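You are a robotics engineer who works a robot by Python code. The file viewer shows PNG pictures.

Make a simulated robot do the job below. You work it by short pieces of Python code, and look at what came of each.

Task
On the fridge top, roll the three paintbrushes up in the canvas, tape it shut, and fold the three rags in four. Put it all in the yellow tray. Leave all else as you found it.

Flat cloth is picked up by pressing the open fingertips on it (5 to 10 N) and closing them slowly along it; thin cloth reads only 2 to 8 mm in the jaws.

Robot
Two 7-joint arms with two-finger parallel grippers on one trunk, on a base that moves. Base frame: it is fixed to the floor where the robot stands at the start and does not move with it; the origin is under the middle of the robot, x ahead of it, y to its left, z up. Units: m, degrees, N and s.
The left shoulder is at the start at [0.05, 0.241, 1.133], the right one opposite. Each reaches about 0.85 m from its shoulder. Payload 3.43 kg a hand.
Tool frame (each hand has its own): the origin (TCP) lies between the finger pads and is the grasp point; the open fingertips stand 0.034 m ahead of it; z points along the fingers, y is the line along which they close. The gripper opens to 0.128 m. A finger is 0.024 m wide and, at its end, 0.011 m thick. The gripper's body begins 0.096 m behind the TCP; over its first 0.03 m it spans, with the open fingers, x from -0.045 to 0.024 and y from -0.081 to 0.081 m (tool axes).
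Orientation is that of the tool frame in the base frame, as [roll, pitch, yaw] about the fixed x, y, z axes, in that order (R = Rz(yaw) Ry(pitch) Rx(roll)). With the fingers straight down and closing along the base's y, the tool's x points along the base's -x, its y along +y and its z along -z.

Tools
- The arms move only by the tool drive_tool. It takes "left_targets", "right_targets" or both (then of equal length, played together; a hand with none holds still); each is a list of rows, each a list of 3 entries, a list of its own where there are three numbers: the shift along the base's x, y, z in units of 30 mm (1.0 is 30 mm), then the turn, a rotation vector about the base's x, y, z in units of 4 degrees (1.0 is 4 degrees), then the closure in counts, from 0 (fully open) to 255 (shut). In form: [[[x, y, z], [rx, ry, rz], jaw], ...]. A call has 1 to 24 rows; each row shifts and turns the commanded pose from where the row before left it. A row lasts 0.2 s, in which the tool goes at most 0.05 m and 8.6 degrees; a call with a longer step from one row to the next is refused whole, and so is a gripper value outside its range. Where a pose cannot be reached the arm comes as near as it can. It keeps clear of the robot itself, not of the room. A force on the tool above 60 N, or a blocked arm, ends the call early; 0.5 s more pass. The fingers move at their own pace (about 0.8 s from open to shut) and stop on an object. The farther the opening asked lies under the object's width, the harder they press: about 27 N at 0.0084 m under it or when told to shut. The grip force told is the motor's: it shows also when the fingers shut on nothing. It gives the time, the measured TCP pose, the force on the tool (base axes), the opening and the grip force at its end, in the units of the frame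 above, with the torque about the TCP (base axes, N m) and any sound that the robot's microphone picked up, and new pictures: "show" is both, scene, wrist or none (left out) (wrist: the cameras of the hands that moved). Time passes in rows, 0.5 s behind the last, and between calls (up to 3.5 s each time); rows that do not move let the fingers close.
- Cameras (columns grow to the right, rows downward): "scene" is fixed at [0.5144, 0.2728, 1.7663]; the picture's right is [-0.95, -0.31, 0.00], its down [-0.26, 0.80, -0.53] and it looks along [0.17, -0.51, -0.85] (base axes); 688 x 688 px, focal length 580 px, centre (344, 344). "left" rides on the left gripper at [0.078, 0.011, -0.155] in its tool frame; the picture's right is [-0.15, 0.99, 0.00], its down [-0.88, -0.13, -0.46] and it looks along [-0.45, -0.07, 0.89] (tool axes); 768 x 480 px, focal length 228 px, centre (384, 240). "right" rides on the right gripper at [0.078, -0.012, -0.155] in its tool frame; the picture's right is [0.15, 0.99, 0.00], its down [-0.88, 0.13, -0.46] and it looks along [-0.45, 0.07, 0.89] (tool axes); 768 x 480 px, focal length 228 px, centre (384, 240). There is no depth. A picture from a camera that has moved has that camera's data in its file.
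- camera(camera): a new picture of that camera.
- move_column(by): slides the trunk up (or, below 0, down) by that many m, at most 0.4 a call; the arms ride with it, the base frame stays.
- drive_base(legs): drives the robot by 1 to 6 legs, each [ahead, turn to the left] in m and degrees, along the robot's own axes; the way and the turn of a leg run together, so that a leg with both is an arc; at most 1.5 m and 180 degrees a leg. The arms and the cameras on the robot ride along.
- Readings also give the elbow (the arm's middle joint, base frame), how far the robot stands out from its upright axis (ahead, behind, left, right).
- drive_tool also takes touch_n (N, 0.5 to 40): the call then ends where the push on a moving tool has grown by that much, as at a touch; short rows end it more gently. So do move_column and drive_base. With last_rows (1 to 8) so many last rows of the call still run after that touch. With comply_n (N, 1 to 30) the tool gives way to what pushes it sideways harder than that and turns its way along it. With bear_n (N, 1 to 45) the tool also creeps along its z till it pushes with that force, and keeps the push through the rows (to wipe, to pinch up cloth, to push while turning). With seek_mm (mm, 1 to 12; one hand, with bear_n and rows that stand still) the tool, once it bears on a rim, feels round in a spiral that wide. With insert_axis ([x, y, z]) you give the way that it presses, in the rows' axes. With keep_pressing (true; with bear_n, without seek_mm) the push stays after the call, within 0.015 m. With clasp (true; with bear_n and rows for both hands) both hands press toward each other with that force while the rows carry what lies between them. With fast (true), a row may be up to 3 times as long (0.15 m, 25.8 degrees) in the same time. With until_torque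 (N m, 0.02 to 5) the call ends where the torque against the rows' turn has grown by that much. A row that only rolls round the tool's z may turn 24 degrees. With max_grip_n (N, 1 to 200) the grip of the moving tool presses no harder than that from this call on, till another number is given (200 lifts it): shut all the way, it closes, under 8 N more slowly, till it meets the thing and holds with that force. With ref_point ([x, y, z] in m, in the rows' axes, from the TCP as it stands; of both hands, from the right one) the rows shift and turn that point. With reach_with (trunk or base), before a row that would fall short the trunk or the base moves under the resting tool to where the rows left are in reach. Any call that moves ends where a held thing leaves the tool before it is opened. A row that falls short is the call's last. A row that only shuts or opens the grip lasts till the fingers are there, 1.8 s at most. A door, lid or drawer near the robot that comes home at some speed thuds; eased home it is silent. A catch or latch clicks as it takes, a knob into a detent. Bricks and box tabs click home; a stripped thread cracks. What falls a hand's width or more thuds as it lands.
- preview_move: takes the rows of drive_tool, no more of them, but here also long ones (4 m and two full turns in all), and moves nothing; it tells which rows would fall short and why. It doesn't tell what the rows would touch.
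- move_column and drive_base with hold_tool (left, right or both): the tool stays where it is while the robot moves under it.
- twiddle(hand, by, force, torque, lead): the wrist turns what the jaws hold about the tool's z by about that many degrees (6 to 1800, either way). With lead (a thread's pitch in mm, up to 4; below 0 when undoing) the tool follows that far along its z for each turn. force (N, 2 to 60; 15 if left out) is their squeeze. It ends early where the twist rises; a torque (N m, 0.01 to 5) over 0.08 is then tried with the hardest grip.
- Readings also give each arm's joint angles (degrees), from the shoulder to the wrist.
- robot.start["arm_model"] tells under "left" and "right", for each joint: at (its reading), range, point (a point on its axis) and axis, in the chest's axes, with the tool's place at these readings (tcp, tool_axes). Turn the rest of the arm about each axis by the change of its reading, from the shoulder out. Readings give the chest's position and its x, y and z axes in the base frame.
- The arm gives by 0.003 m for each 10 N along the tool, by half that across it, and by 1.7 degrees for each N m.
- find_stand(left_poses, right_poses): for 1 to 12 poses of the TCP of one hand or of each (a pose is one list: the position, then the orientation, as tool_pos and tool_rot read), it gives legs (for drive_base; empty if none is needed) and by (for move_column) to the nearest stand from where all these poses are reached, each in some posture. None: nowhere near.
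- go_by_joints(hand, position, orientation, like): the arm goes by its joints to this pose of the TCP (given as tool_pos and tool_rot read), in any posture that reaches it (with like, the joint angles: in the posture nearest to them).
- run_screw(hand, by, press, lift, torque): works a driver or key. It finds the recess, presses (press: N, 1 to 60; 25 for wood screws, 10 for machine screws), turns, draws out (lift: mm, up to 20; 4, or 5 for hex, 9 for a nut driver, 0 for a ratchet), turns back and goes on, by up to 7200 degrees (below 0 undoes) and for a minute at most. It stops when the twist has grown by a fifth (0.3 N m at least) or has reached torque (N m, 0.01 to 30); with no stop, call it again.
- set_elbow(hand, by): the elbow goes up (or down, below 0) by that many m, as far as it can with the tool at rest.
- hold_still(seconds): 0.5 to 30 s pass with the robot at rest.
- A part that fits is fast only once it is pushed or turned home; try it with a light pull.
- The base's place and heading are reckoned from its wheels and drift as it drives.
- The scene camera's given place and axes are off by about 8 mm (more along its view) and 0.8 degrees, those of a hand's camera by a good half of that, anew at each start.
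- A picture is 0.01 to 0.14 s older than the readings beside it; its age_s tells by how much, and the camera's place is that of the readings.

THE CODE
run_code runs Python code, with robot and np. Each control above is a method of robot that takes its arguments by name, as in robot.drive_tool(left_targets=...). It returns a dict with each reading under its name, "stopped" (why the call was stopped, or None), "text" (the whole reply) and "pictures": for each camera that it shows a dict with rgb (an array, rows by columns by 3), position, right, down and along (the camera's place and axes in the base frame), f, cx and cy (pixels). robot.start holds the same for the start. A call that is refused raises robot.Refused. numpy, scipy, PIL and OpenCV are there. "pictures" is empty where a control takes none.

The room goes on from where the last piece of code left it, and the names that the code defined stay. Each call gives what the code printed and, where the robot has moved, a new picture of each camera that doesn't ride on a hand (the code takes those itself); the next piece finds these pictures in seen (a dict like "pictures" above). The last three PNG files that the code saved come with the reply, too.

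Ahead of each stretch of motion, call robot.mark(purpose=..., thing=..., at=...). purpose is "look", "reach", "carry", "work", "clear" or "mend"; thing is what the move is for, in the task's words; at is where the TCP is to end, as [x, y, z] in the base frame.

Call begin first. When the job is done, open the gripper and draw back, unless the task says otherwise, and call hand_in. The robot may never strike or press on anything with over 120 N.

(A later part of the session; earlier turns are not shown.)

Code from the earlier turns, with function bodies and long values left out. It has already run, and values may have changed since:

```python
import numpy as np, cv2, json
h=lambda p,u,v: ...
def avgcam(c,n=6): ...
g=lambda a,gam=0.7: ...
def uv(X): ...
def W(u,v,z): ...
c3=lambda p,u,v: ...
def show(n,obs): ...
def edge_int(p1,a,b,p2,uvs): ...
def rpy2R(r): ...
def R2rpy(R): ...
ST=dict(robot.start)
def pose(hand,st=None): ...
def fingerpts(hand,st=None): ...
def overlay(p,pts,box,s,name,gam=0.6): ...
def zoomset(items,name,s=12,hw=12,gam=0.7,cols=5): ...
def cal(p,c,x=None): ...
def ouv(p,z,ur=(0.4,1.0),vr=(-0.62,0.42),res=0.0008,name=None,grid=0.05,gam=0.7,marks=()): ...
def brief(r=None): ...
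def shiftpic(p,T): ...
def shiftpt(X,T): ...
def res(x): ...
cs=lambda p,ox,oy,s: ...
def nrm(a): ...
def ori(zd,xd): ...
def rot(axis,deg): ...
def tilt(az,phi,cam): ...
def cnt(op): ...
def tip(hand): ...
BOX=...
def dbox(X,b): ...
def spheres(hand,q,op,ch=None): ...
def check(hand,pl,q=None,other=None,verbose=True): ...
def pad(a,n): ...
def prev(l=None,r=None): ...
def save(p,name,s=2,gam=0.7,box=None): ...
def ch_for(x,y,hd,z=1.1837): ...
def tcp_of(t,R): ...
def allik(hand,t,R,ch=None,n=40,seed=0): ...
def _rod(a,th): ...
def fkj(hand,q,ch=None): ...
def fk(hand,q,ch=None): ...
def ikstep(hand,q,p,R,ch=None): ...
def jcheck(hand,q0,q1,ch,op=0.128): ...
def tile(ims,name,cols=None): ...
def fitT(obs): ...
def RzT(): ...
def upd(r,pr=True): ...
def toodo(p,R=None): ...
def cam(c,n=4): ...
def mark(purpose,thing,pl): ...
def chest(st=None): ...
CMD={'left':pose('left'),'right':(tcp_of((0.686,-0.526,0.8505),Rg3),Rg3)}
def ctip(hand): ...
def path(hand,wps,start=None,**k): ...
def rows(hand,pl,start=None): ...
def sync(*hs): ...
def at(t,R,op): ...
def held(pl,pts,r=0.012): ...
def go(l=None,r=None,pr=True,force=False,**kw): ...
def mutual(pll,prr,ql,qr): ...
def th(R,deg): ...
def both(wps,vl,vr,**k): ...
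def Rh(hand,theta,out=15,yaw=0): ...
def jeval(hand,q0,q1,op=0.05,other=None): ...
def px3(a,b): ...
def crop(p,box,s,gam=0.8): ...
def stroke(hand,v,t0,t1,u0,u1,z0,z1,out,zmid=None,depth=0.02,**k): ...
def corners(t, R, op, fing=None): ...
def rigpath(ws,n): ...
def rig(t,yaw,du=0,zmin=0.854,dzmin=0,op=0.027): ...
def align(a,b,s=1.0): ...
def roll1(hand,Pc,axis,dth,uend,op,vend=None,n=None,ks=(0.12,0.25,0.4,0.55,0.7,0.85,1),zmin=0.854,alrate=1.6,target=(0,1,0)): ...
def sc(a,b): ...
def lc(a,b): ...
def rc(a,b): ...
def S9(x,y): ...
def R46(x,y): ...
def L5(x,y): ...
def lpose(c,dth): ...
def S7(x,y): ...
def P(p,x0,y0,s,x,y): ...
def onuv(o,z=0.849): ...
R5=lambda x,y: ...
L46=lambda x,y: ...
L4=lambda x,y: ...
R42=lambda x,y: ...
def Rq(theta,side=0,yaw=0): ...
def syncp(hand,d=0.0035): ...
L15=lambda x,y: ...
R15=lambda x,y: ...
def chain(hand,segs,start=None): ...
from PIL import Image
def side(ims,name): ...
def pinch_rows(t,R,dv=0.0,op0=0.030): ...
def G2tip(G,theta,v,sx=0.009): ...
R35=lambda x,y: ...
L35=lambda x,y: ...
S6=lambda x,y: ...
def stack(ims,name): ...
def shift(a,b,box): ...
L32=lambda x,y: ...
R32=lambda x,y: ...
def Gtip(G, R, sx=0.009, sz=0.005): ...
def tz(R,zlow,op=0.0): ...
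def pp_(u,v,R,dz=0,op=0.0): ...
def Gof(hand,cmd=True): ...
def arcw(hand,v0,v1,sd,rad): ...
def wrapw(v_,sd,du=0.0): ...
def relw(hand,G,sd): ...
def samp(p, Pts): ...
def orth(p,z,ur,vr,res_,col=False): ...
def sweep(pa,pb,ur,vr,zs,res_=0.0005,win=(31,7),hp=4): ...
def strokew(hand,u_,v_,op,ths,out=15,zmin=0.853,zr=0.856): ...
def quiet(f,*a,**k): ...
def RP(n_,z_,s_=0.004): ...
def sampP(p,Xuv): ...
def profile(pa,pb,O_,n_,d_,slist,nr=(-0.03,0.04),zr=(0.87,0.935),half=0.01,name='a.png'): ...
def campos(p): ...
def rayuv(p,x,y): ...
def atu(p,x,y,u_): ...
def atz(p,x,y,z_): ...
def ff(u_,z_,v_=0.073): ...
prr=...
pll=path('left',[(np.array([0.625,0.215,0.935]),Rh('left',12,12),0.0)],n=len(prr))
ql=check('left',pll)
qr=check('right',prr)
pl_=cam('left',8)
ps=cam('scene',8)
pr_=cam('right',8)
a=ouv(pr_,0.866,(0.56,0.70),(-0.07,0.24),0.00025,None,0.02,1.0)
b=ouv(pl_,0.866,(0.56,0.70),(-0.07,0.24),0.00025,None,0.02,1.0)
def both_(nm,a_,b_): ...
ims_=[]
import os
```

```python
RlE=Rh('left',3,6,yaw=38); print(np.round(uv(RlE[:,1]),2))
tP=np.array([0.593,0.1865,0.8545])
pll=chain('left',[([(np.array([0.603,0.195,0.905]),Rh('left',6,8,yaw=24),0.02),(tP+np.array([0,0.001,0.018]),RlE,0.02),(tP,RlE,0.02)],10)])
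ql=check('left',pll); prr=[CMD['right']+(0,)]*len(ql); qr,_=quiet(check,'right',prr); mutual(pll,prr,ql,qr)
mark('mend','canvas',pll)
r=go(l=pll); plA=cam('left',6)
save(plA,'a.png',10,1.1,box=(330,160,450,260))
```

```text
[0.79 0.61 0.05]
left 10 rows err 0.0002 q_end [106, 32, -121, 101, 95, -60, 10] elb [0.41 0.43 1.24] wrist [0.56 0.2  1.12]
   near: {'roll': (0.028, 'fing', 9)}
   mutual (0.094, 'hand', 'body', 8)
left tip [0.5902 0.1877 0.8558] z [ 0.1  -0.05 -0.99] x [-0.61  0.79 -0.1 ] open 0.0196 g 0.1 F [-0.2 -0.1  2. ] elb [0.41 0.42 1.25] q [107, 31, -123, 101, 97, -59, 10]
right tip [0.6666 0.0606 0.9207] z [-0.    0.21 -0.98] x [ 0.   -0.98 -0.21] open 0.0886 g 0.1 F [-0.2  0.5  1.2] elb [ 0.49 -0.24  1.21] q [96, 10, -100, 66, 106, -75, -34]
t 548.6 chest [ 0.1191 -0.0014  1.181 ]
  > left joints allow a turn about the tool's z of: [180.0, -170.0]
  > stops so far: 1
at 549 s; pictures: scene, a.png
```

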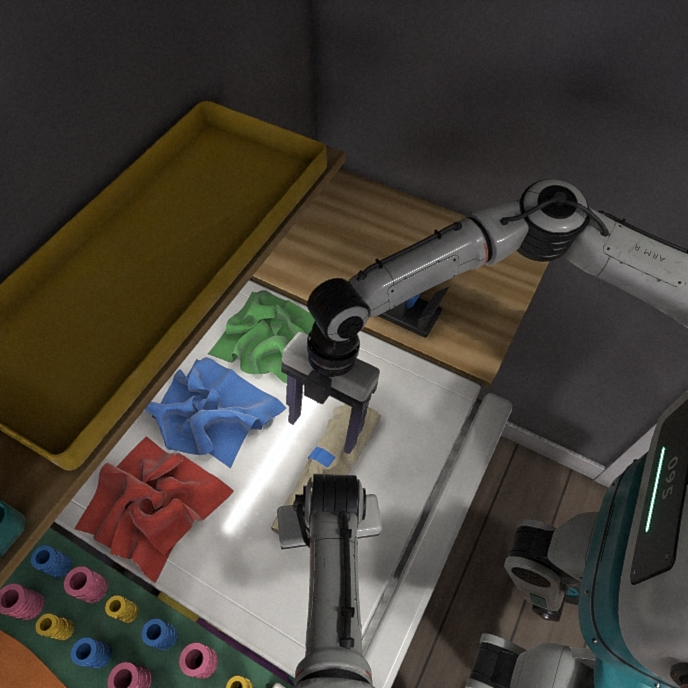

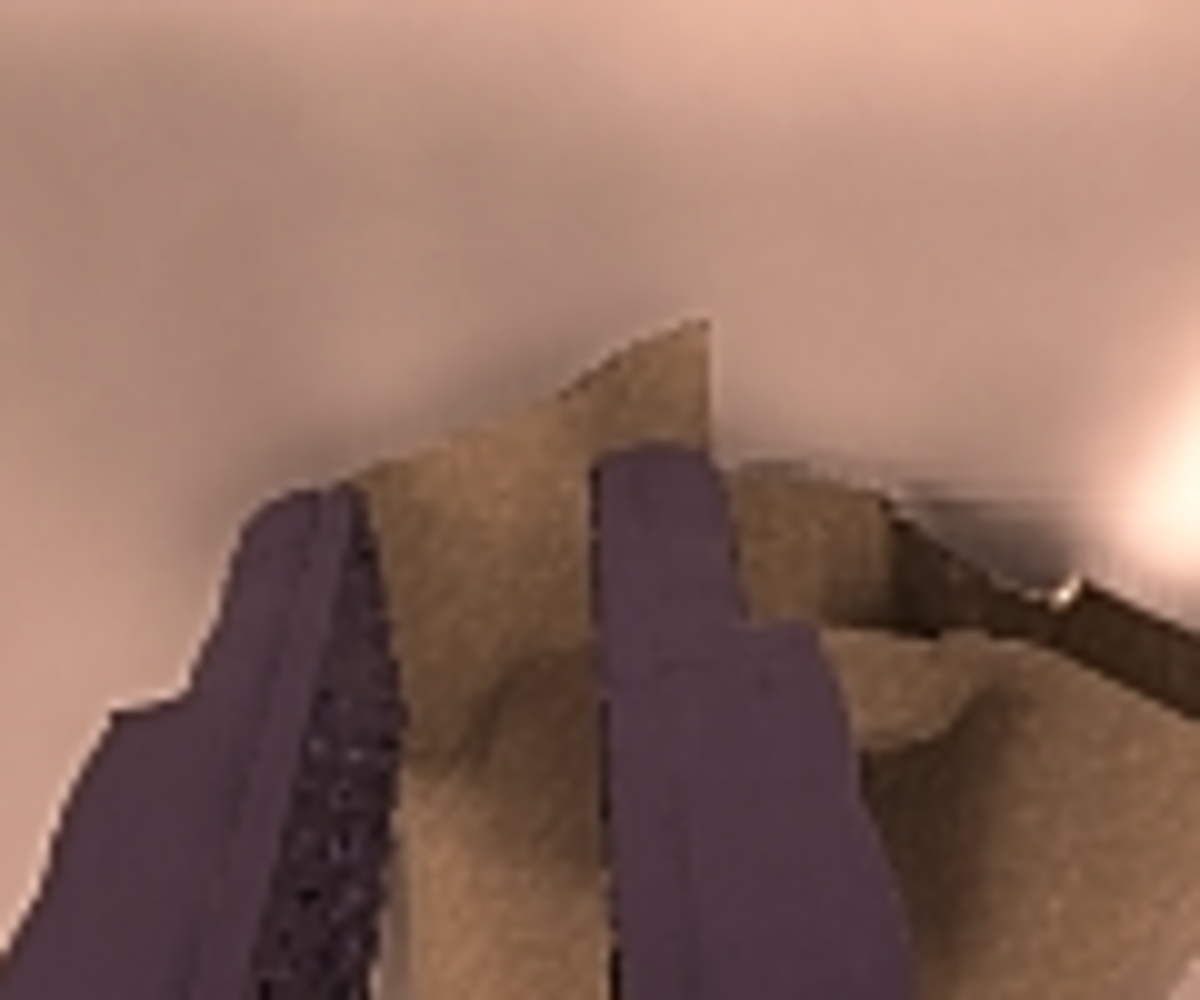

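```python
tP2=tP+np.array([-0.001,-0.001,-0.0025])
pll=chain('left',[([(tP2,RlE,0.02)],2),([(tP2,RlE,0.0)],1),3])
r=go(l=pll); plA=cam('left',6)
if ST['left_opening']>0.001:
    pll=path('left',[(np.array([0.600,0.190,0.872]),Rh('left',1,6,yaw=31),0),(np.array([0.624,0.193,0.884]),Rh('left',0,6,yaw=18),0),(np.array([0.648,0.193,0.881]),Rh('left',0,6,yaw=5),0)],n=10)
    check('left',pll); r=go(l=pll)
pl_=cam('left',8); pr_=cam('right',8)
side([crop(pl_,(330,160,450,260),8,1.1),crop(pr_,(340,215,450,305),8,1.1)],'a.png')
```

```text
left tip [0.5897 0.1867 0.8532] z [ 0.1  -0.05 -0.99] x [-0.61  0.79 -0.1 ] open 0.0 g 0.1 F [-0.3  0.9  0.8] elb [0.41 0.42 1.25] q [107, 31, -123, 101, 96, -59, 10]
right tip [0.6667 0.0605 0.9204] z [-0.    0.21 -0.98] x [ 0.   -0.98 -0.21] open 0.0886 g 0.1 F [-0.1  0.5  1.2] elb [ 0.49 -0.24  1.21] q [96, 10, -100, 66, 106, -75, -34]
t 555.3 chest [ 0.1193 -0.0015  1.181 ]
  > left joints allow a turn about the tool's z of: [180.0, -170.0]
  > stops so far: 1
at 555 s; pictures: scene, a.png
```

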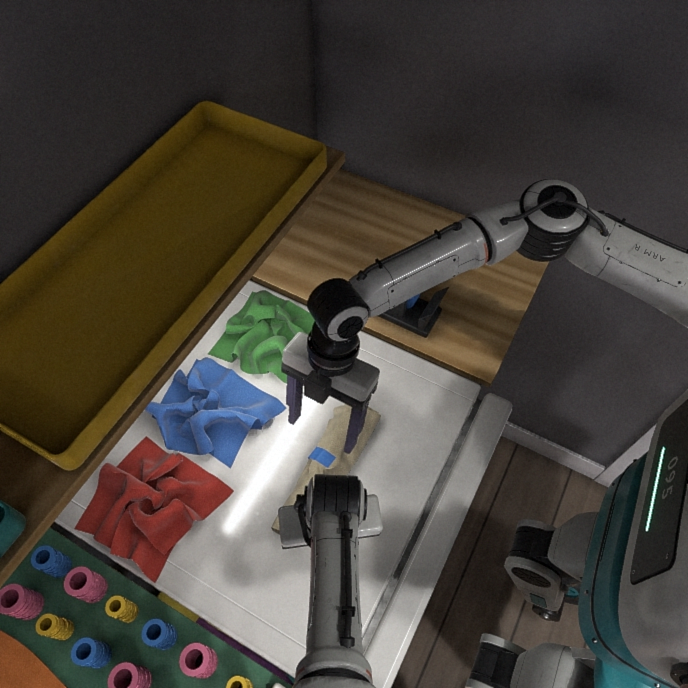

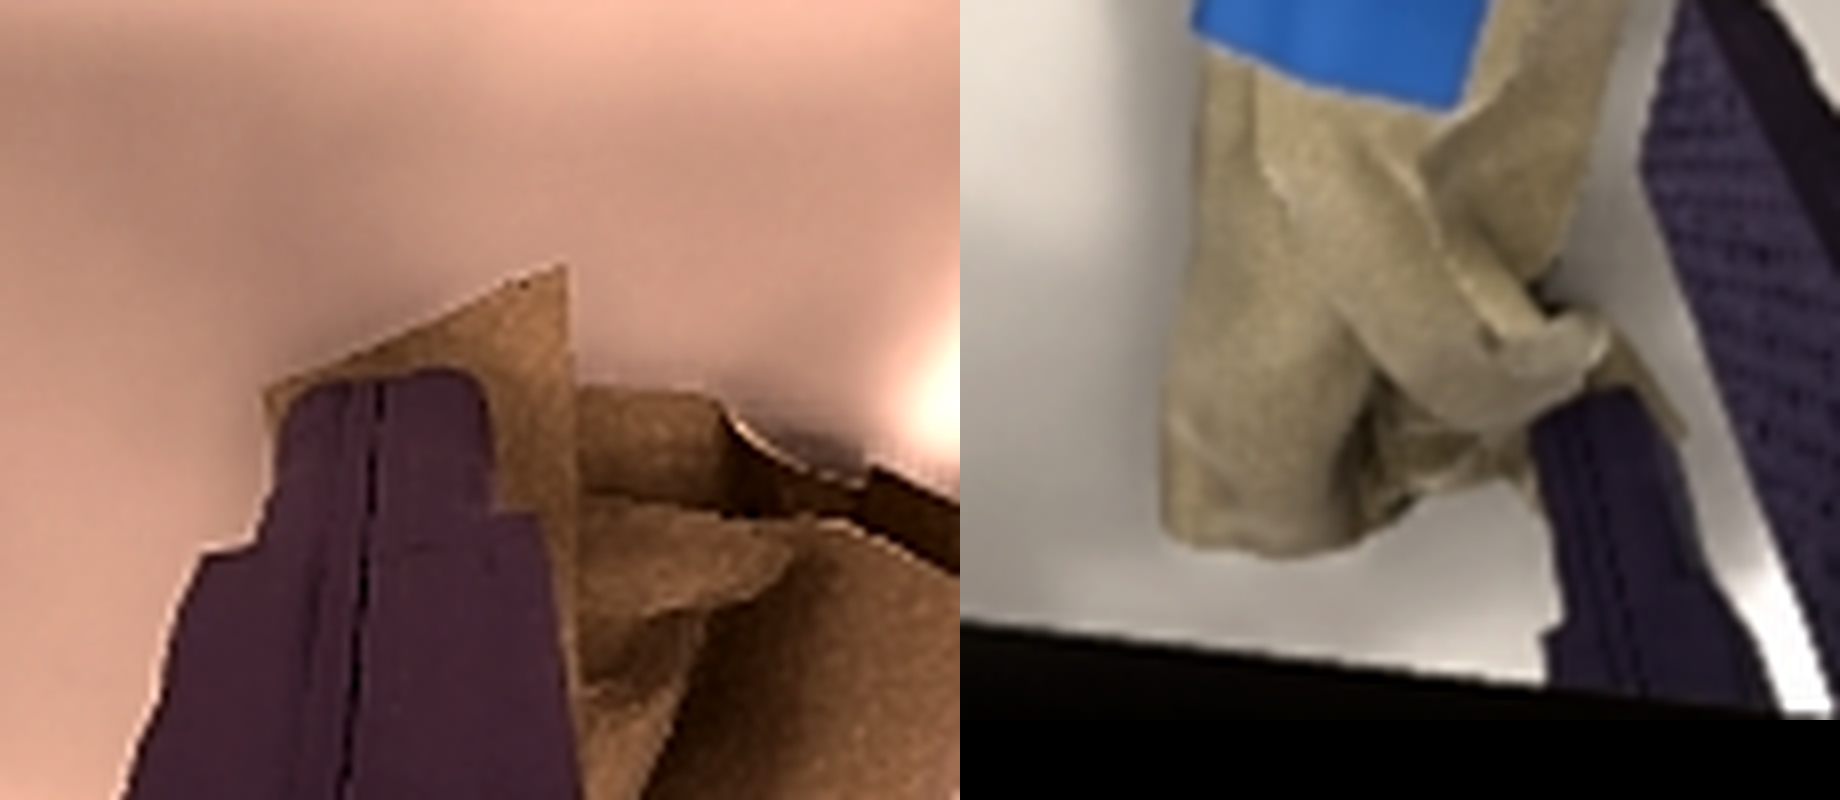

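```python
pll=chain('left',[([(tP2+np.array([0,0,0.002]),RlE,0.024)],2),1])
r=go(l=pll,pr=False)
pll=pinch_rows(tP2,RlE,0.0,0.024)
r=go(l=pll,bear_n=6); syncp('left',0.003)
pl_=cam('left',8); pr_=cam('right',8)
side([crop(pl_,(330,160,450,260),8,1.1),crop(pr_,(340,215,450,305),8,1.1)],'a.png')
```

```text
left tip [0.5905 0.1863 0.8519] z [ 0.1  -0.04 -0.99] x [-0.61  0.79 -0.1 ] open 0.0009 g 27.1 F [-0.5  0.9  6.1] elb [0.41 0.42 1.25] q [106, 31, -123, 101, 96, -59, 10]
right tip [0.6664 0.0604 0.9207] z [-0.    0.21 -0.98] x [ 0.   -0.98 -0.21] open 0.0886 g 0.0 F [0.9 0.1 1.2] elb [ 0.49 -0.24  1.21] q [96, 10, -100, 66, 106, -75, -34]
t 560.0 chest [ 0.1188 -0.0015  1.181 ]
  > left joints allow a turn about the tool's z of: [180.0, -170.0]
  > stops so far: 1
at 560 s; pictures: scene, a.png
```

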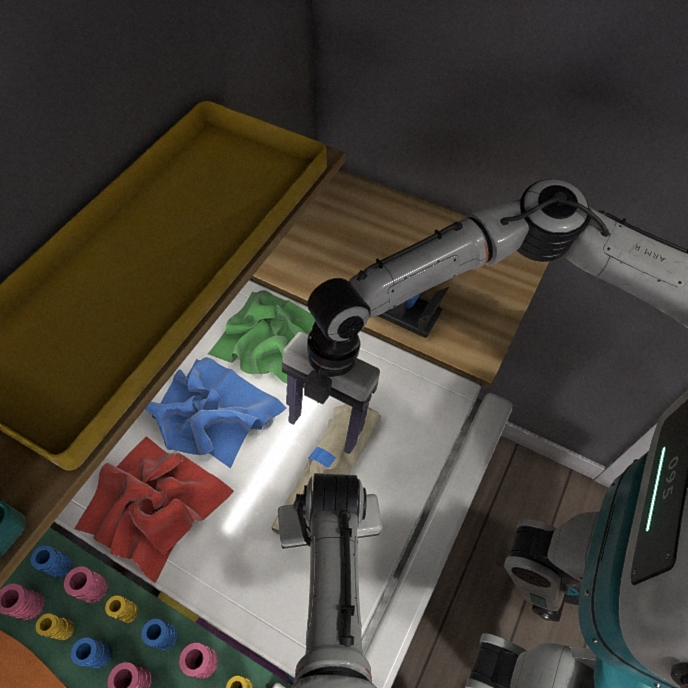

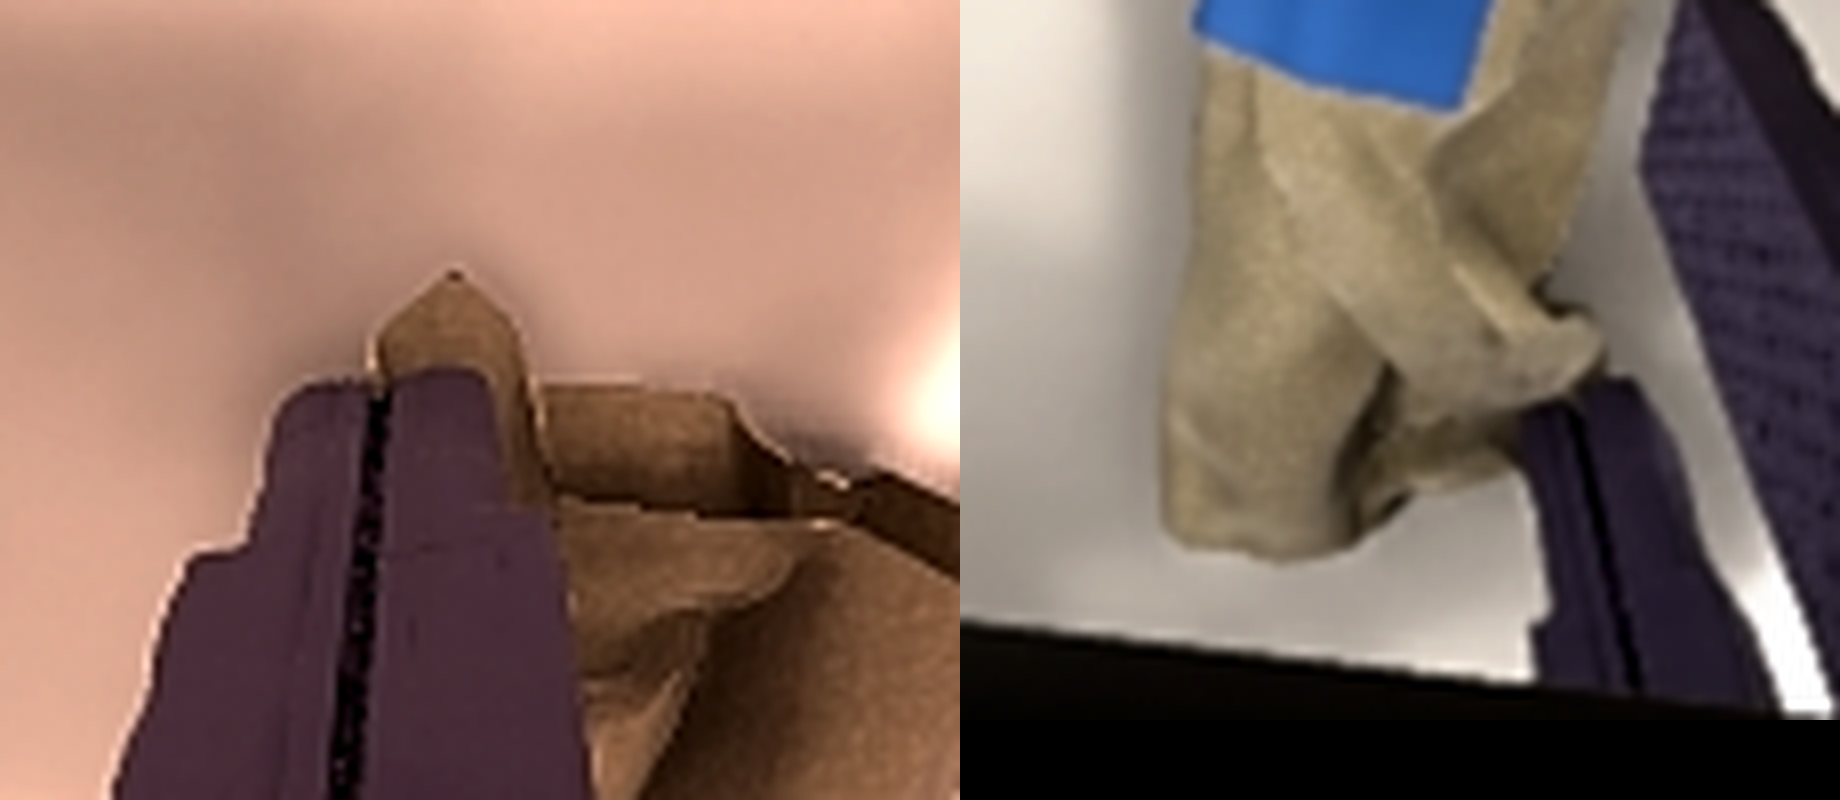

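```python
pll=path('left',[(np.array([0.594,0.188,0.866]),Rh('left',2,6,yaw=35),0),(np.array([0.606,0.190,0.879]),Rh('left',1,6,yaw=28),0),(np.array([0.626,0.192,0.885]),Rh('left',0,6,yaw=17),0),(np.array([0.649,0.192,0.881]),Rh('left',0,6,yaw=5),0)],n=11)
check('left',pll); r=go(l=pll)
pl_=cam('left',8); pr_=cam('right',8)
side([crop(pl_,(330,160,450,260),8,1.1),crop(pr_,(340,215,450,305),8,1.1)],'a.png')
```

```text
left 11 rows err 0.0002 q_end [102, 27, -116, 79, 109, -68, -43] elb [0.42 0.41 1.23] wrist [0.65 0.22 1.15]
   near: {'roll': (0.03, 'fing', 0)}
left tip [0.6477 0.1922 0.8813] z [ 0.01 -0.1  -0.99] x [-0.08  0.99 -0.1 ] open 0.0009 g 26.6 F [-2.5  0.   0.7] elb [0.42 0.41 1.23] q [102, 28, -115, 80, 108, -69, -42]
right tip [0.6668 0.0606 0.9205] z [-0.    0.21 -0.98] x [ 0.   -0.98 -0.21] open 0.0886 g 0.0 F [ 1.1 -0.6  2. ] elb [ 0.49 -0.24  1.21] q [96, 10, -100, 66, 106, -75, -34]
t 562.7 chest [ 0.1194 -0.0015  1.1804]
  > left joints allow a turn about the tool's z of: [130.0, -220.0]
  > stops so far: 1
at 563 s; pictures: scene, a.png
```

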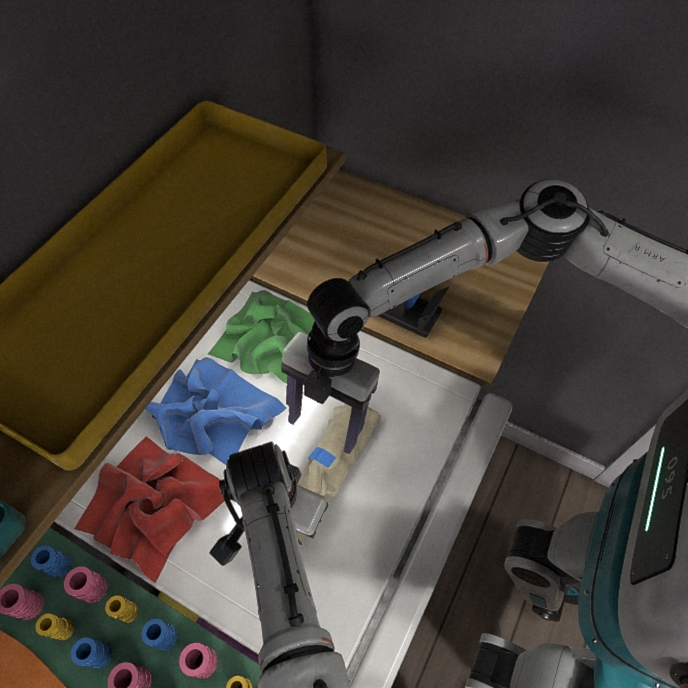

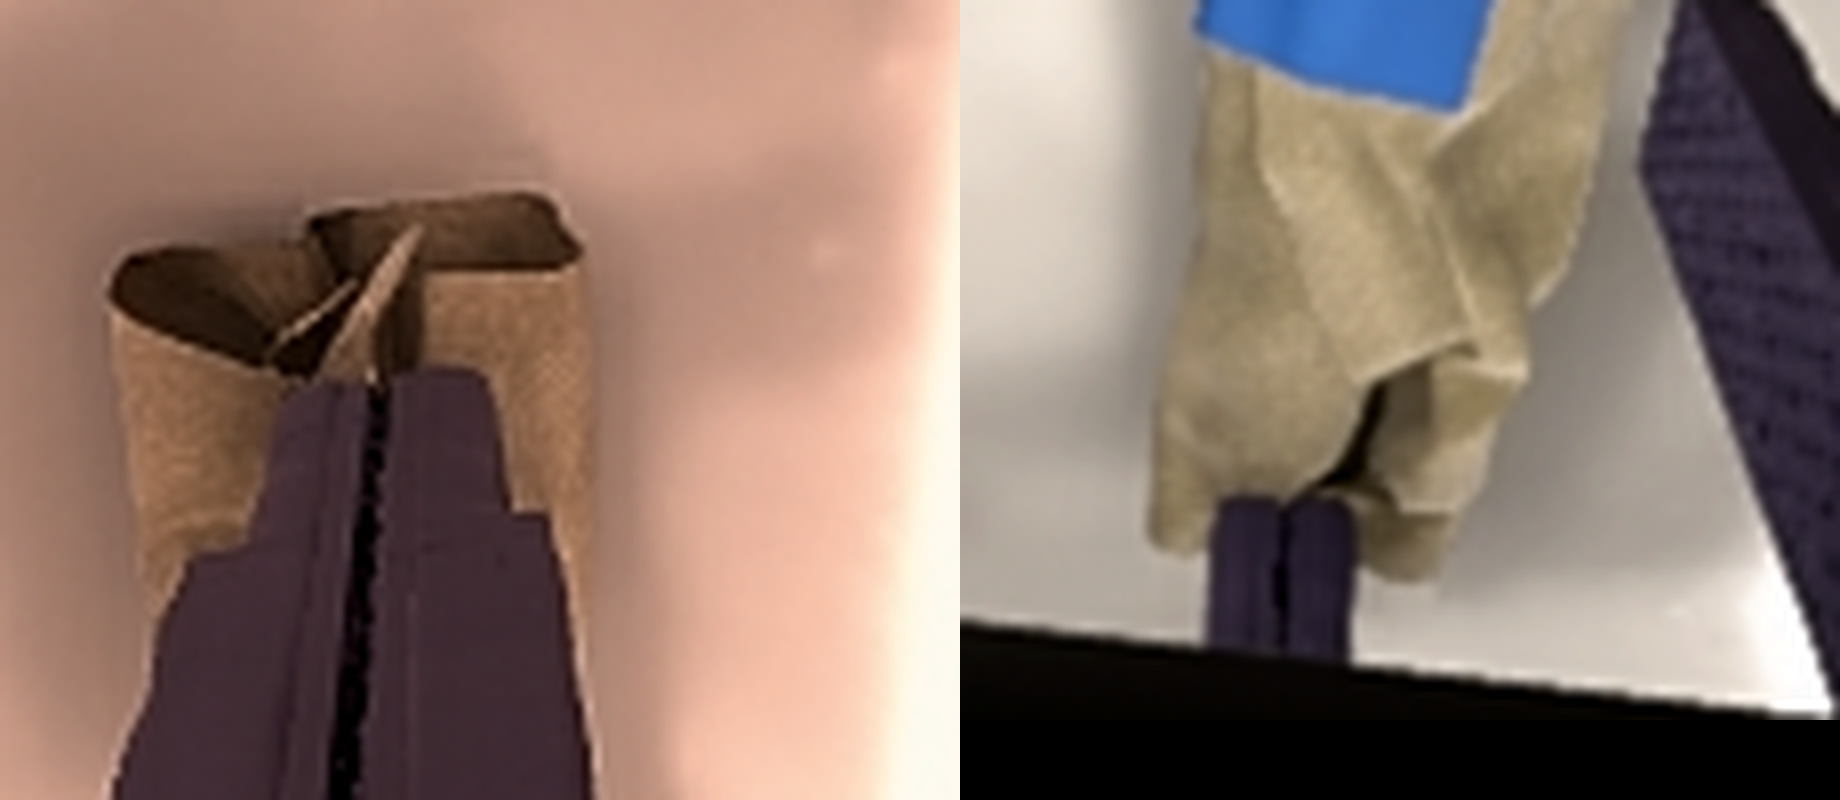

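```python
pll=path('left',[(np.array([0.663,0.201,0.882]),Rh('left',0,6,yaw=0),0),(np.array([0.679,0.207,0.878]),Rh('left',0,6,yaw=-3),0)],n=6)
check('left',pll); r=go(l=pll)
pl_=cam('left',8); pr_=cam('right',8)
side([crop(pl_,(310,160,430,260),8,1.1),crop(pr_,(340,215,450,305),8,1.1)],'a.png')
```

```text
left 6 rows err 0.0002 q_end [99, 24, -113, 68, 111, -72, -58] elb [0.43 0.39 1.22] wrist [0.68 0.24 1.15]
   near: {}
left tip [0.6779 0.207  0.878 ] z [-0.   -0.1  -0.99] x [ 0.05  0.99 -0.1 ] open 0.0009 g 26.9 F [-1.2  0.5  1.2] elb [0.43 0.39 1.22] q [98, 25, -112, 68, 110, -72, -58]
right tip [0.6667 0.0605 0.9205] z [-0.    0.21 -0.98] x [ 0.   -0.98 -0.21] open 0.0886 g 0.0 F [ 1.  -0.6  2.1] elb [ 0.49 -0.24  1.21] q [96, 10, -100, 66, 106, -75, -34]
t 564.2 chest [ 0.1192 -0.0015  1.1804]
  > left joints allow a turn about the tool's z of: [110.0, -240.0]
  > stops so far: 1
at 564 s; pictures: scene, a.png
```

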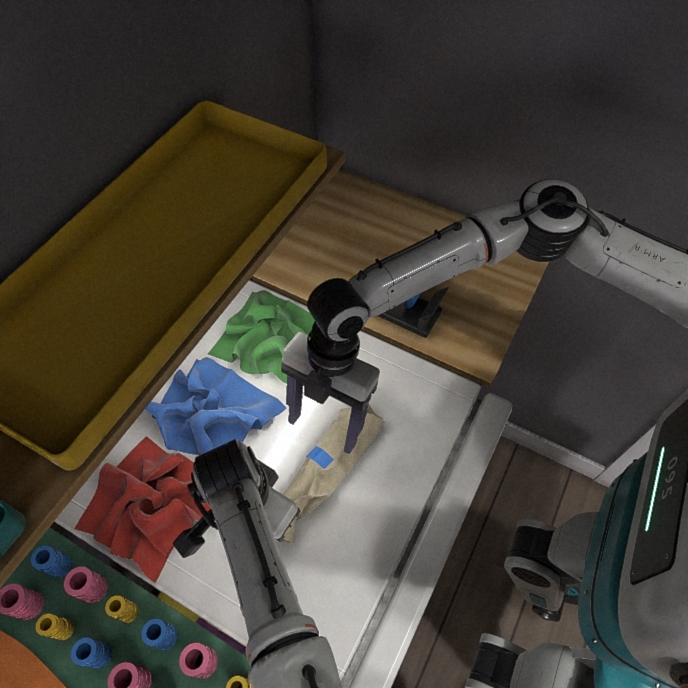

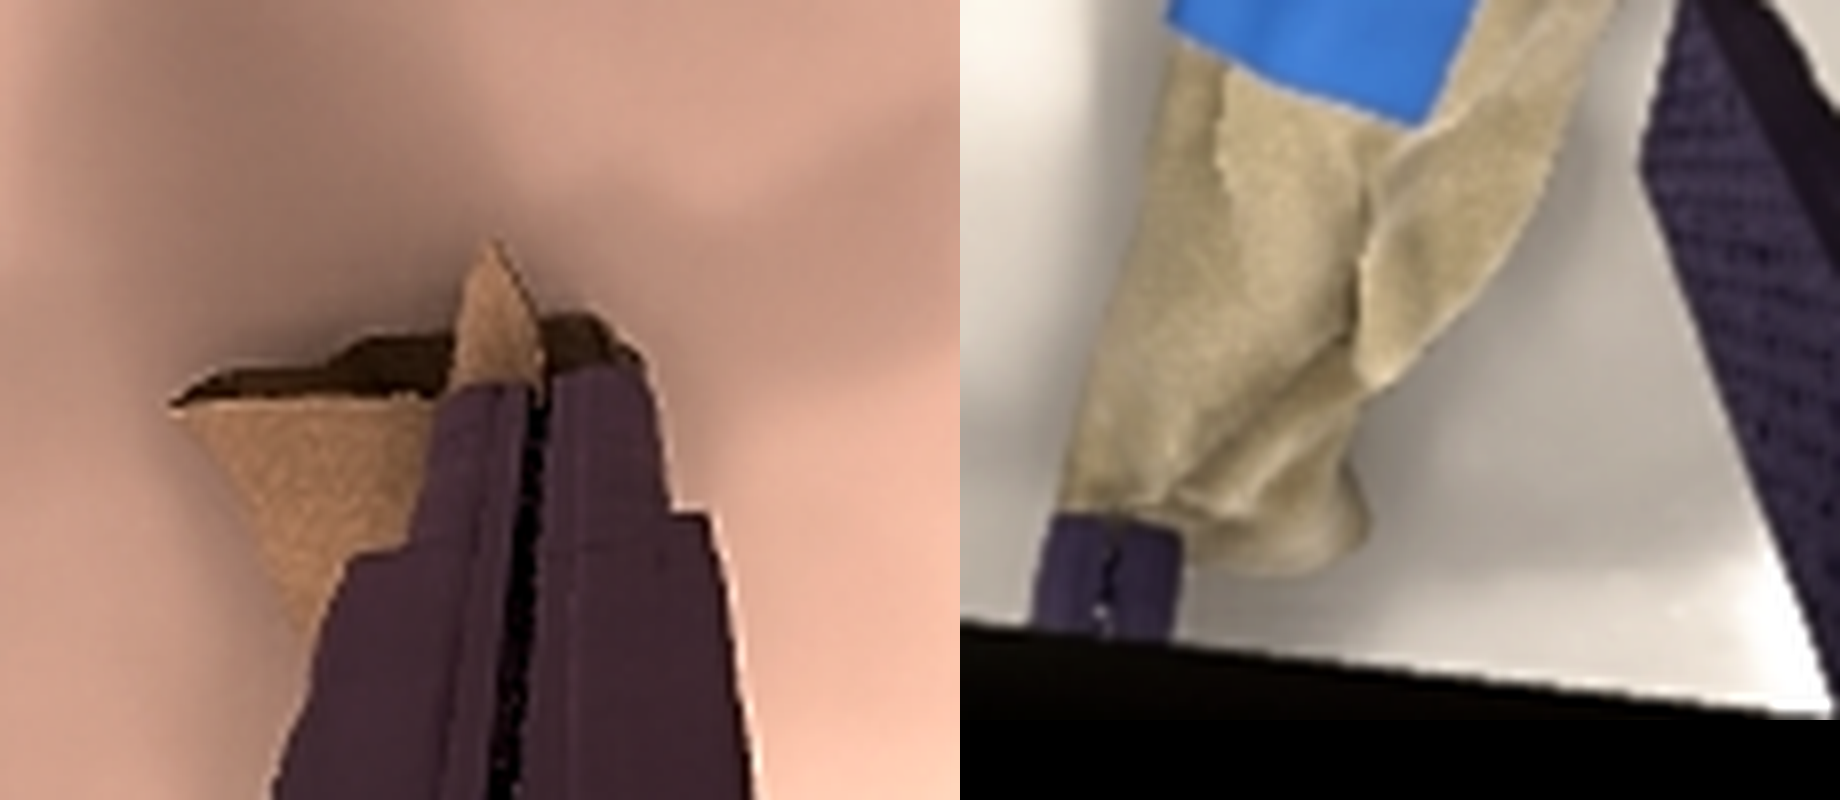

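```python
print(BOX)
print(tip('left'),tip('right'))
```

```text
{'shelf': ([0.8, -0.26, 1.155], [1.1, 1.0, 1.177]), 'traywall': ([0.811, -0.222, 1.17], [0.82, 0.325, 1.22]), 'wall': ([-1, -1, 0], [2, -0.557, 3]), 'back': ([1.025, -1, 0], [2, 2, 3]), 'fridge': ([0.41, -0.19, 0], [1.1, 0.37, 0.846]), 'side': ([0.465, -0.56, 0.8], [1.1, -0.19, 0.843]), 'disp': ([0.65, -0.295, 0.8], [0.74, -0.22, 0.95]), 'tape': ([0.575, -0.295, 0.8], [0.65, -0.22, 0.97]), 'pegs': ([0.17, 0.385, 0], [1.0, 0.6, 0.915]), 'teal': ([0.81, 0.38, 1.17], [1.03, 0.8, 1.28]), 'rags': ([0.755, -0.175, 0.8], [1.0, 0.37, 0.892]), 'roll': ([0.594, -0.05, 0.8], [0.66, 0.22, 0.877])}
(array([0.67791896, 0.20704745, 0.87798646]), array([[ 0.23092783,  0.9727469 , -0.0208761 ],
       [ 0.96733972, -0.23184354, -0.10248141],
       [-0.10452846,  0.00347153, -0.99451584]])) (array([0.66672944, 0.06045598, 0.92053069]), array([[-1.73726441e-01, -9.84113225e-01,  3.66099032e-02],
       [-9.62963633e-01,  1.77541999e-01,  2.02928266e-01],
       [-2.06204185e-01, -1.24900090e-16, -9.78508985e-01]]))
at 564 s; pictures: none, as the robot has not moved
```

```python
ps=cam('scene',4); pl_=cam('left',4); pr_=cam('right',4)
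ouv(ps,0.865,ur=(0.42,1.0),vr=(-0.3,0.42),res=0.0006,name='a.png')
save(pl_,'b.png',2); save(pr_,'c.png',2)
```

```text
at 564 s; pictures: a.png, b.png, c.png
```

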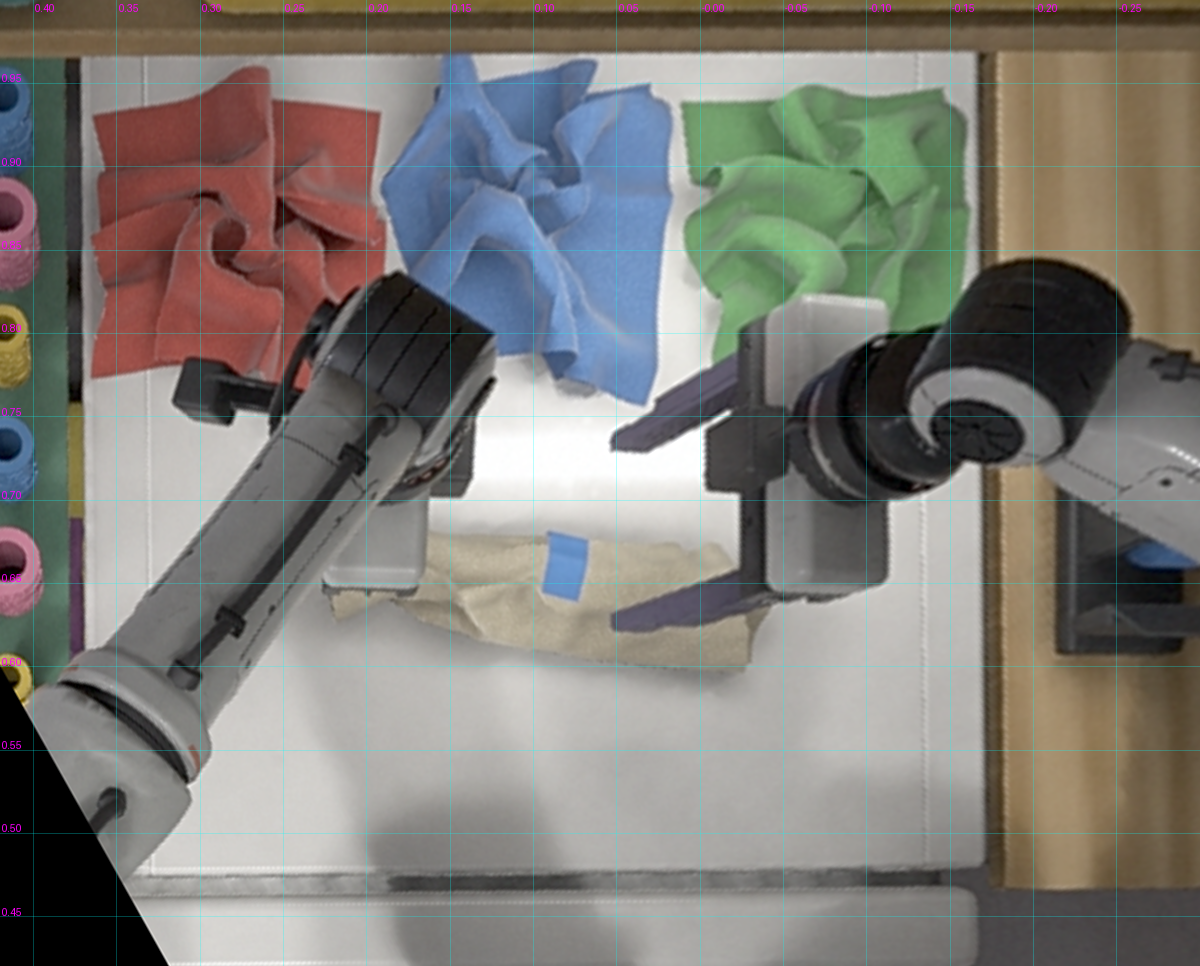

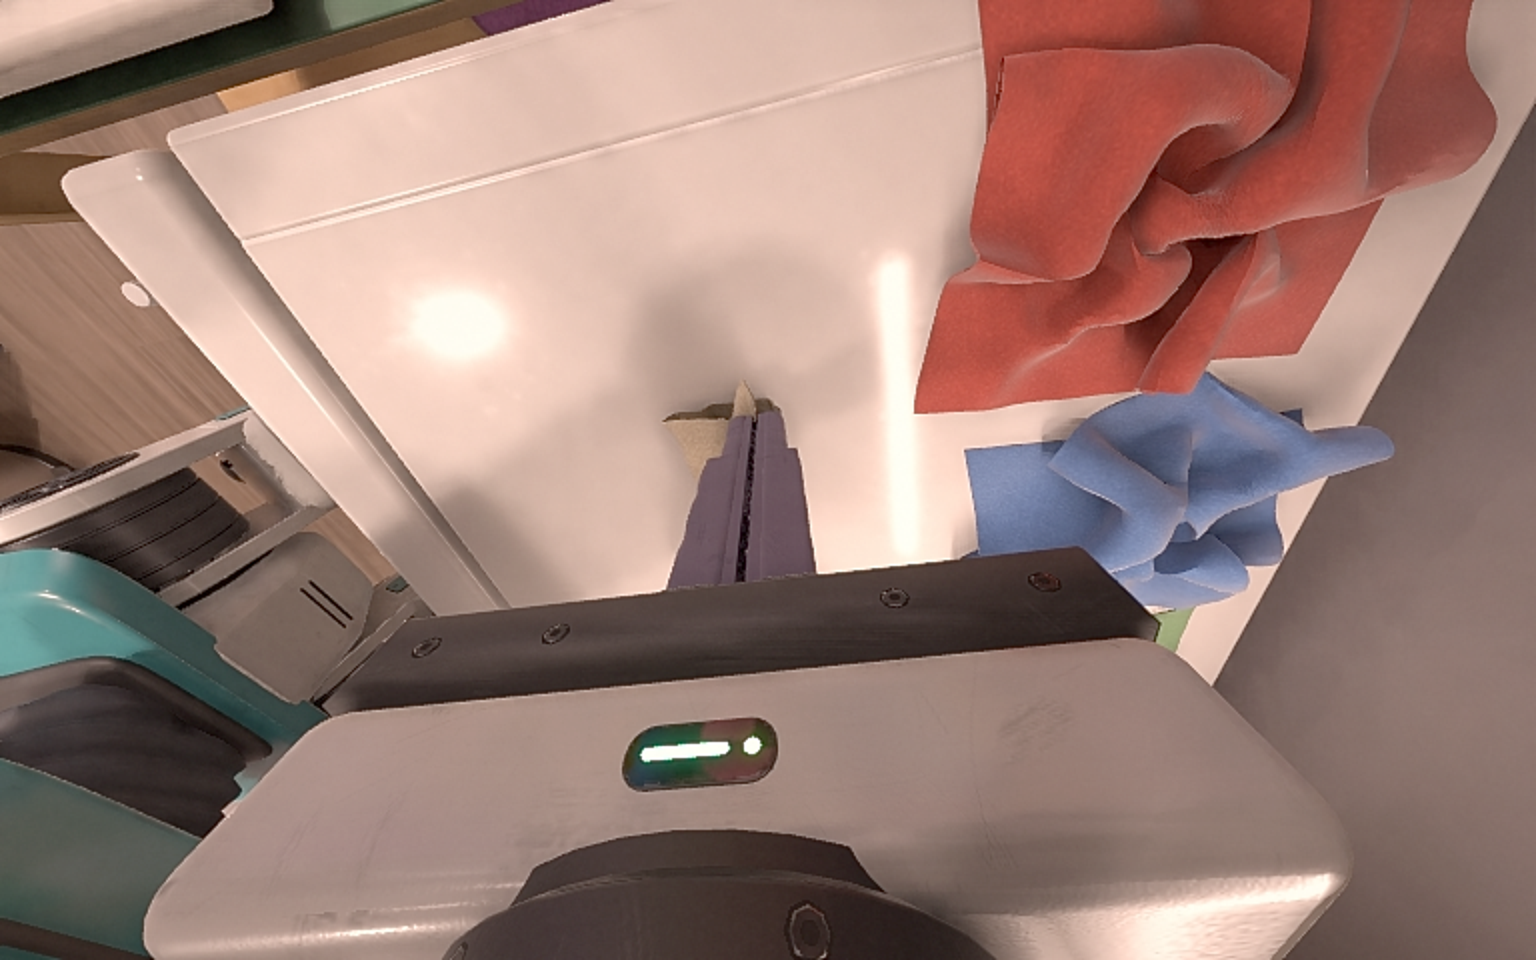

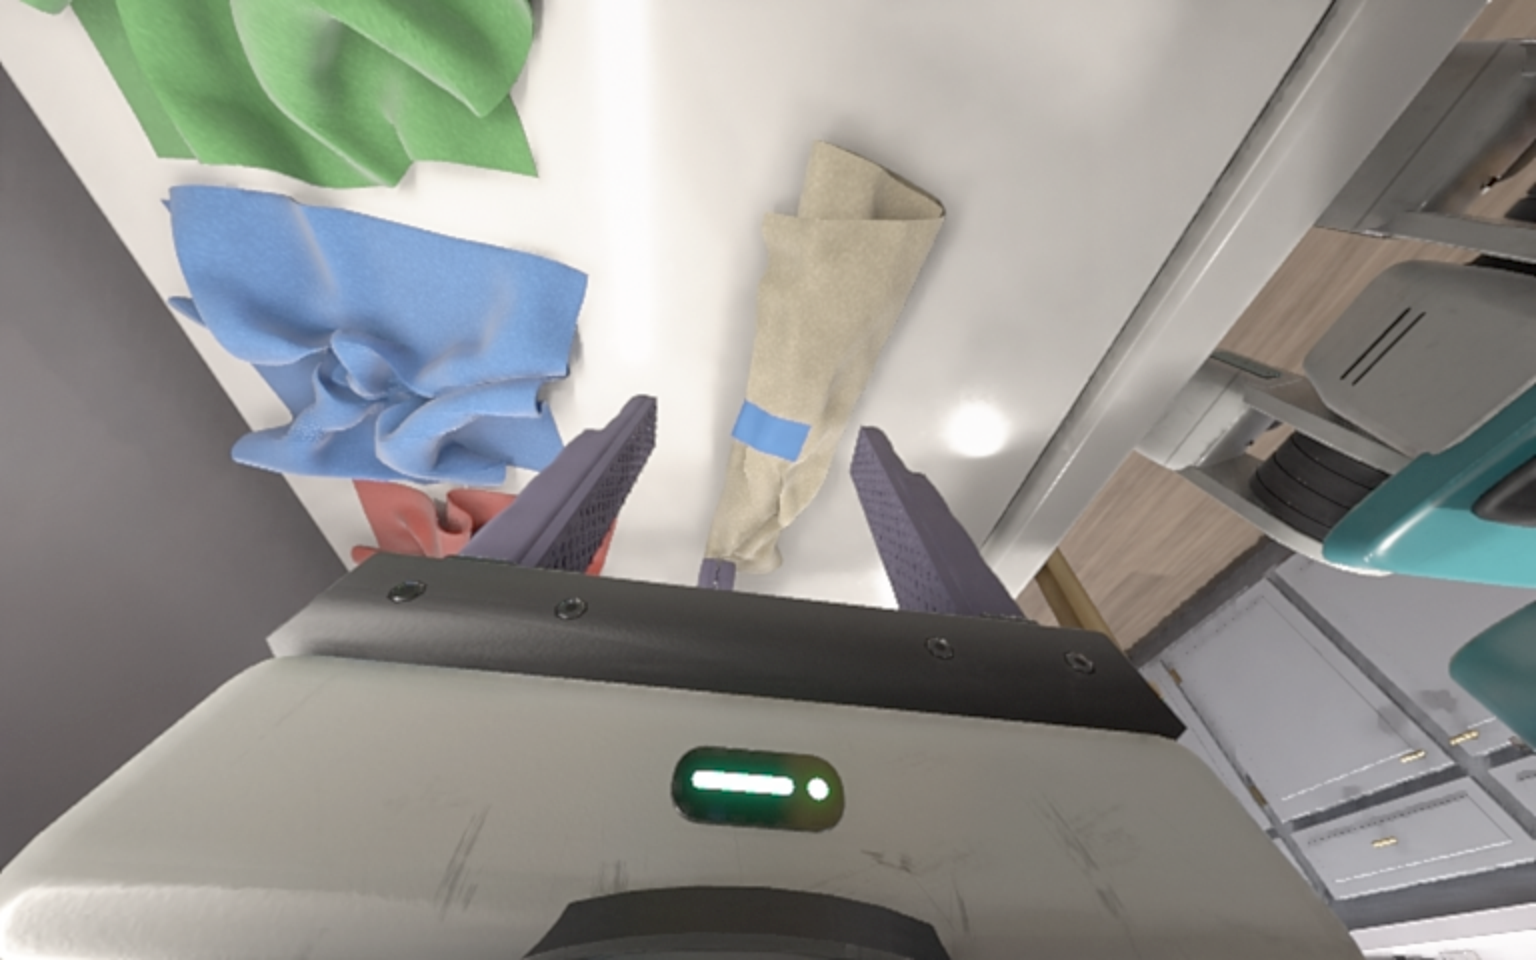

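```python
t0,R0=ctip('left')
R1=Rh('left',12,15)
pll=chain('left',[([(t0+[0.002,0,-0.002],R0,0.016)],2),3,([(t0+[0.006,0.006,0.03],R0,0.018),(np.array([0.66,0.29,0.95]),R1,0.024)],7)])
ql=check('left',pll)
mark('clear','canvas roll',pll)
r=go(l=pll)
ps=cam('scene',4); pl_=cam('left',4); pr_=cam('right',4)
ouv(ps,0.868,ur=(0.52,0.78),vr=(-0.12,0.30),res=0.0003,name='a.png',grid=0.02)
save(pl_,'b.png',2); save(pr_,'c.png',4,box=(300,50,520,320))
```

```text
left 12 rows err 0.0001 q_end [107, 51, -110, 89, 108, -66, -61] elb [0.34 0.5  1.24] wrist [0.61 0.36 1.21]
   near: {'roll': (0.049, 'fing', 4)}
left tip [0.6588 0.2896 0.9507] z [ 0.2  -0.26 -0.94] x [ 0.05  0.97 -0.25] open 0.0219 g 0.0 F [-1.3 -0.3  0.1] elb [0.34 0.5  1.24] q [107, 51, -110, 90, 108, -65, -60]
right tip [0.6669 0.0603 0.9204] z [-0.    0.21 -0.98] x [ 0.   -0.98 -0.21] open 0.0886 g 0.0 F [ 0.4 -0.9  1.9] elb [ 0.49 -0.24  1.21] q [96, 10, -100, 66, 106, -75, -34]
t 567.0 chest [ 0.1194 -0.0016  1.1814]
  > left joints allow a turn about the tool's z of: [110.0, -240.0]
  > stops so far: 1
at 567 s; pictures: scene, a.png, b.png, c.png
```

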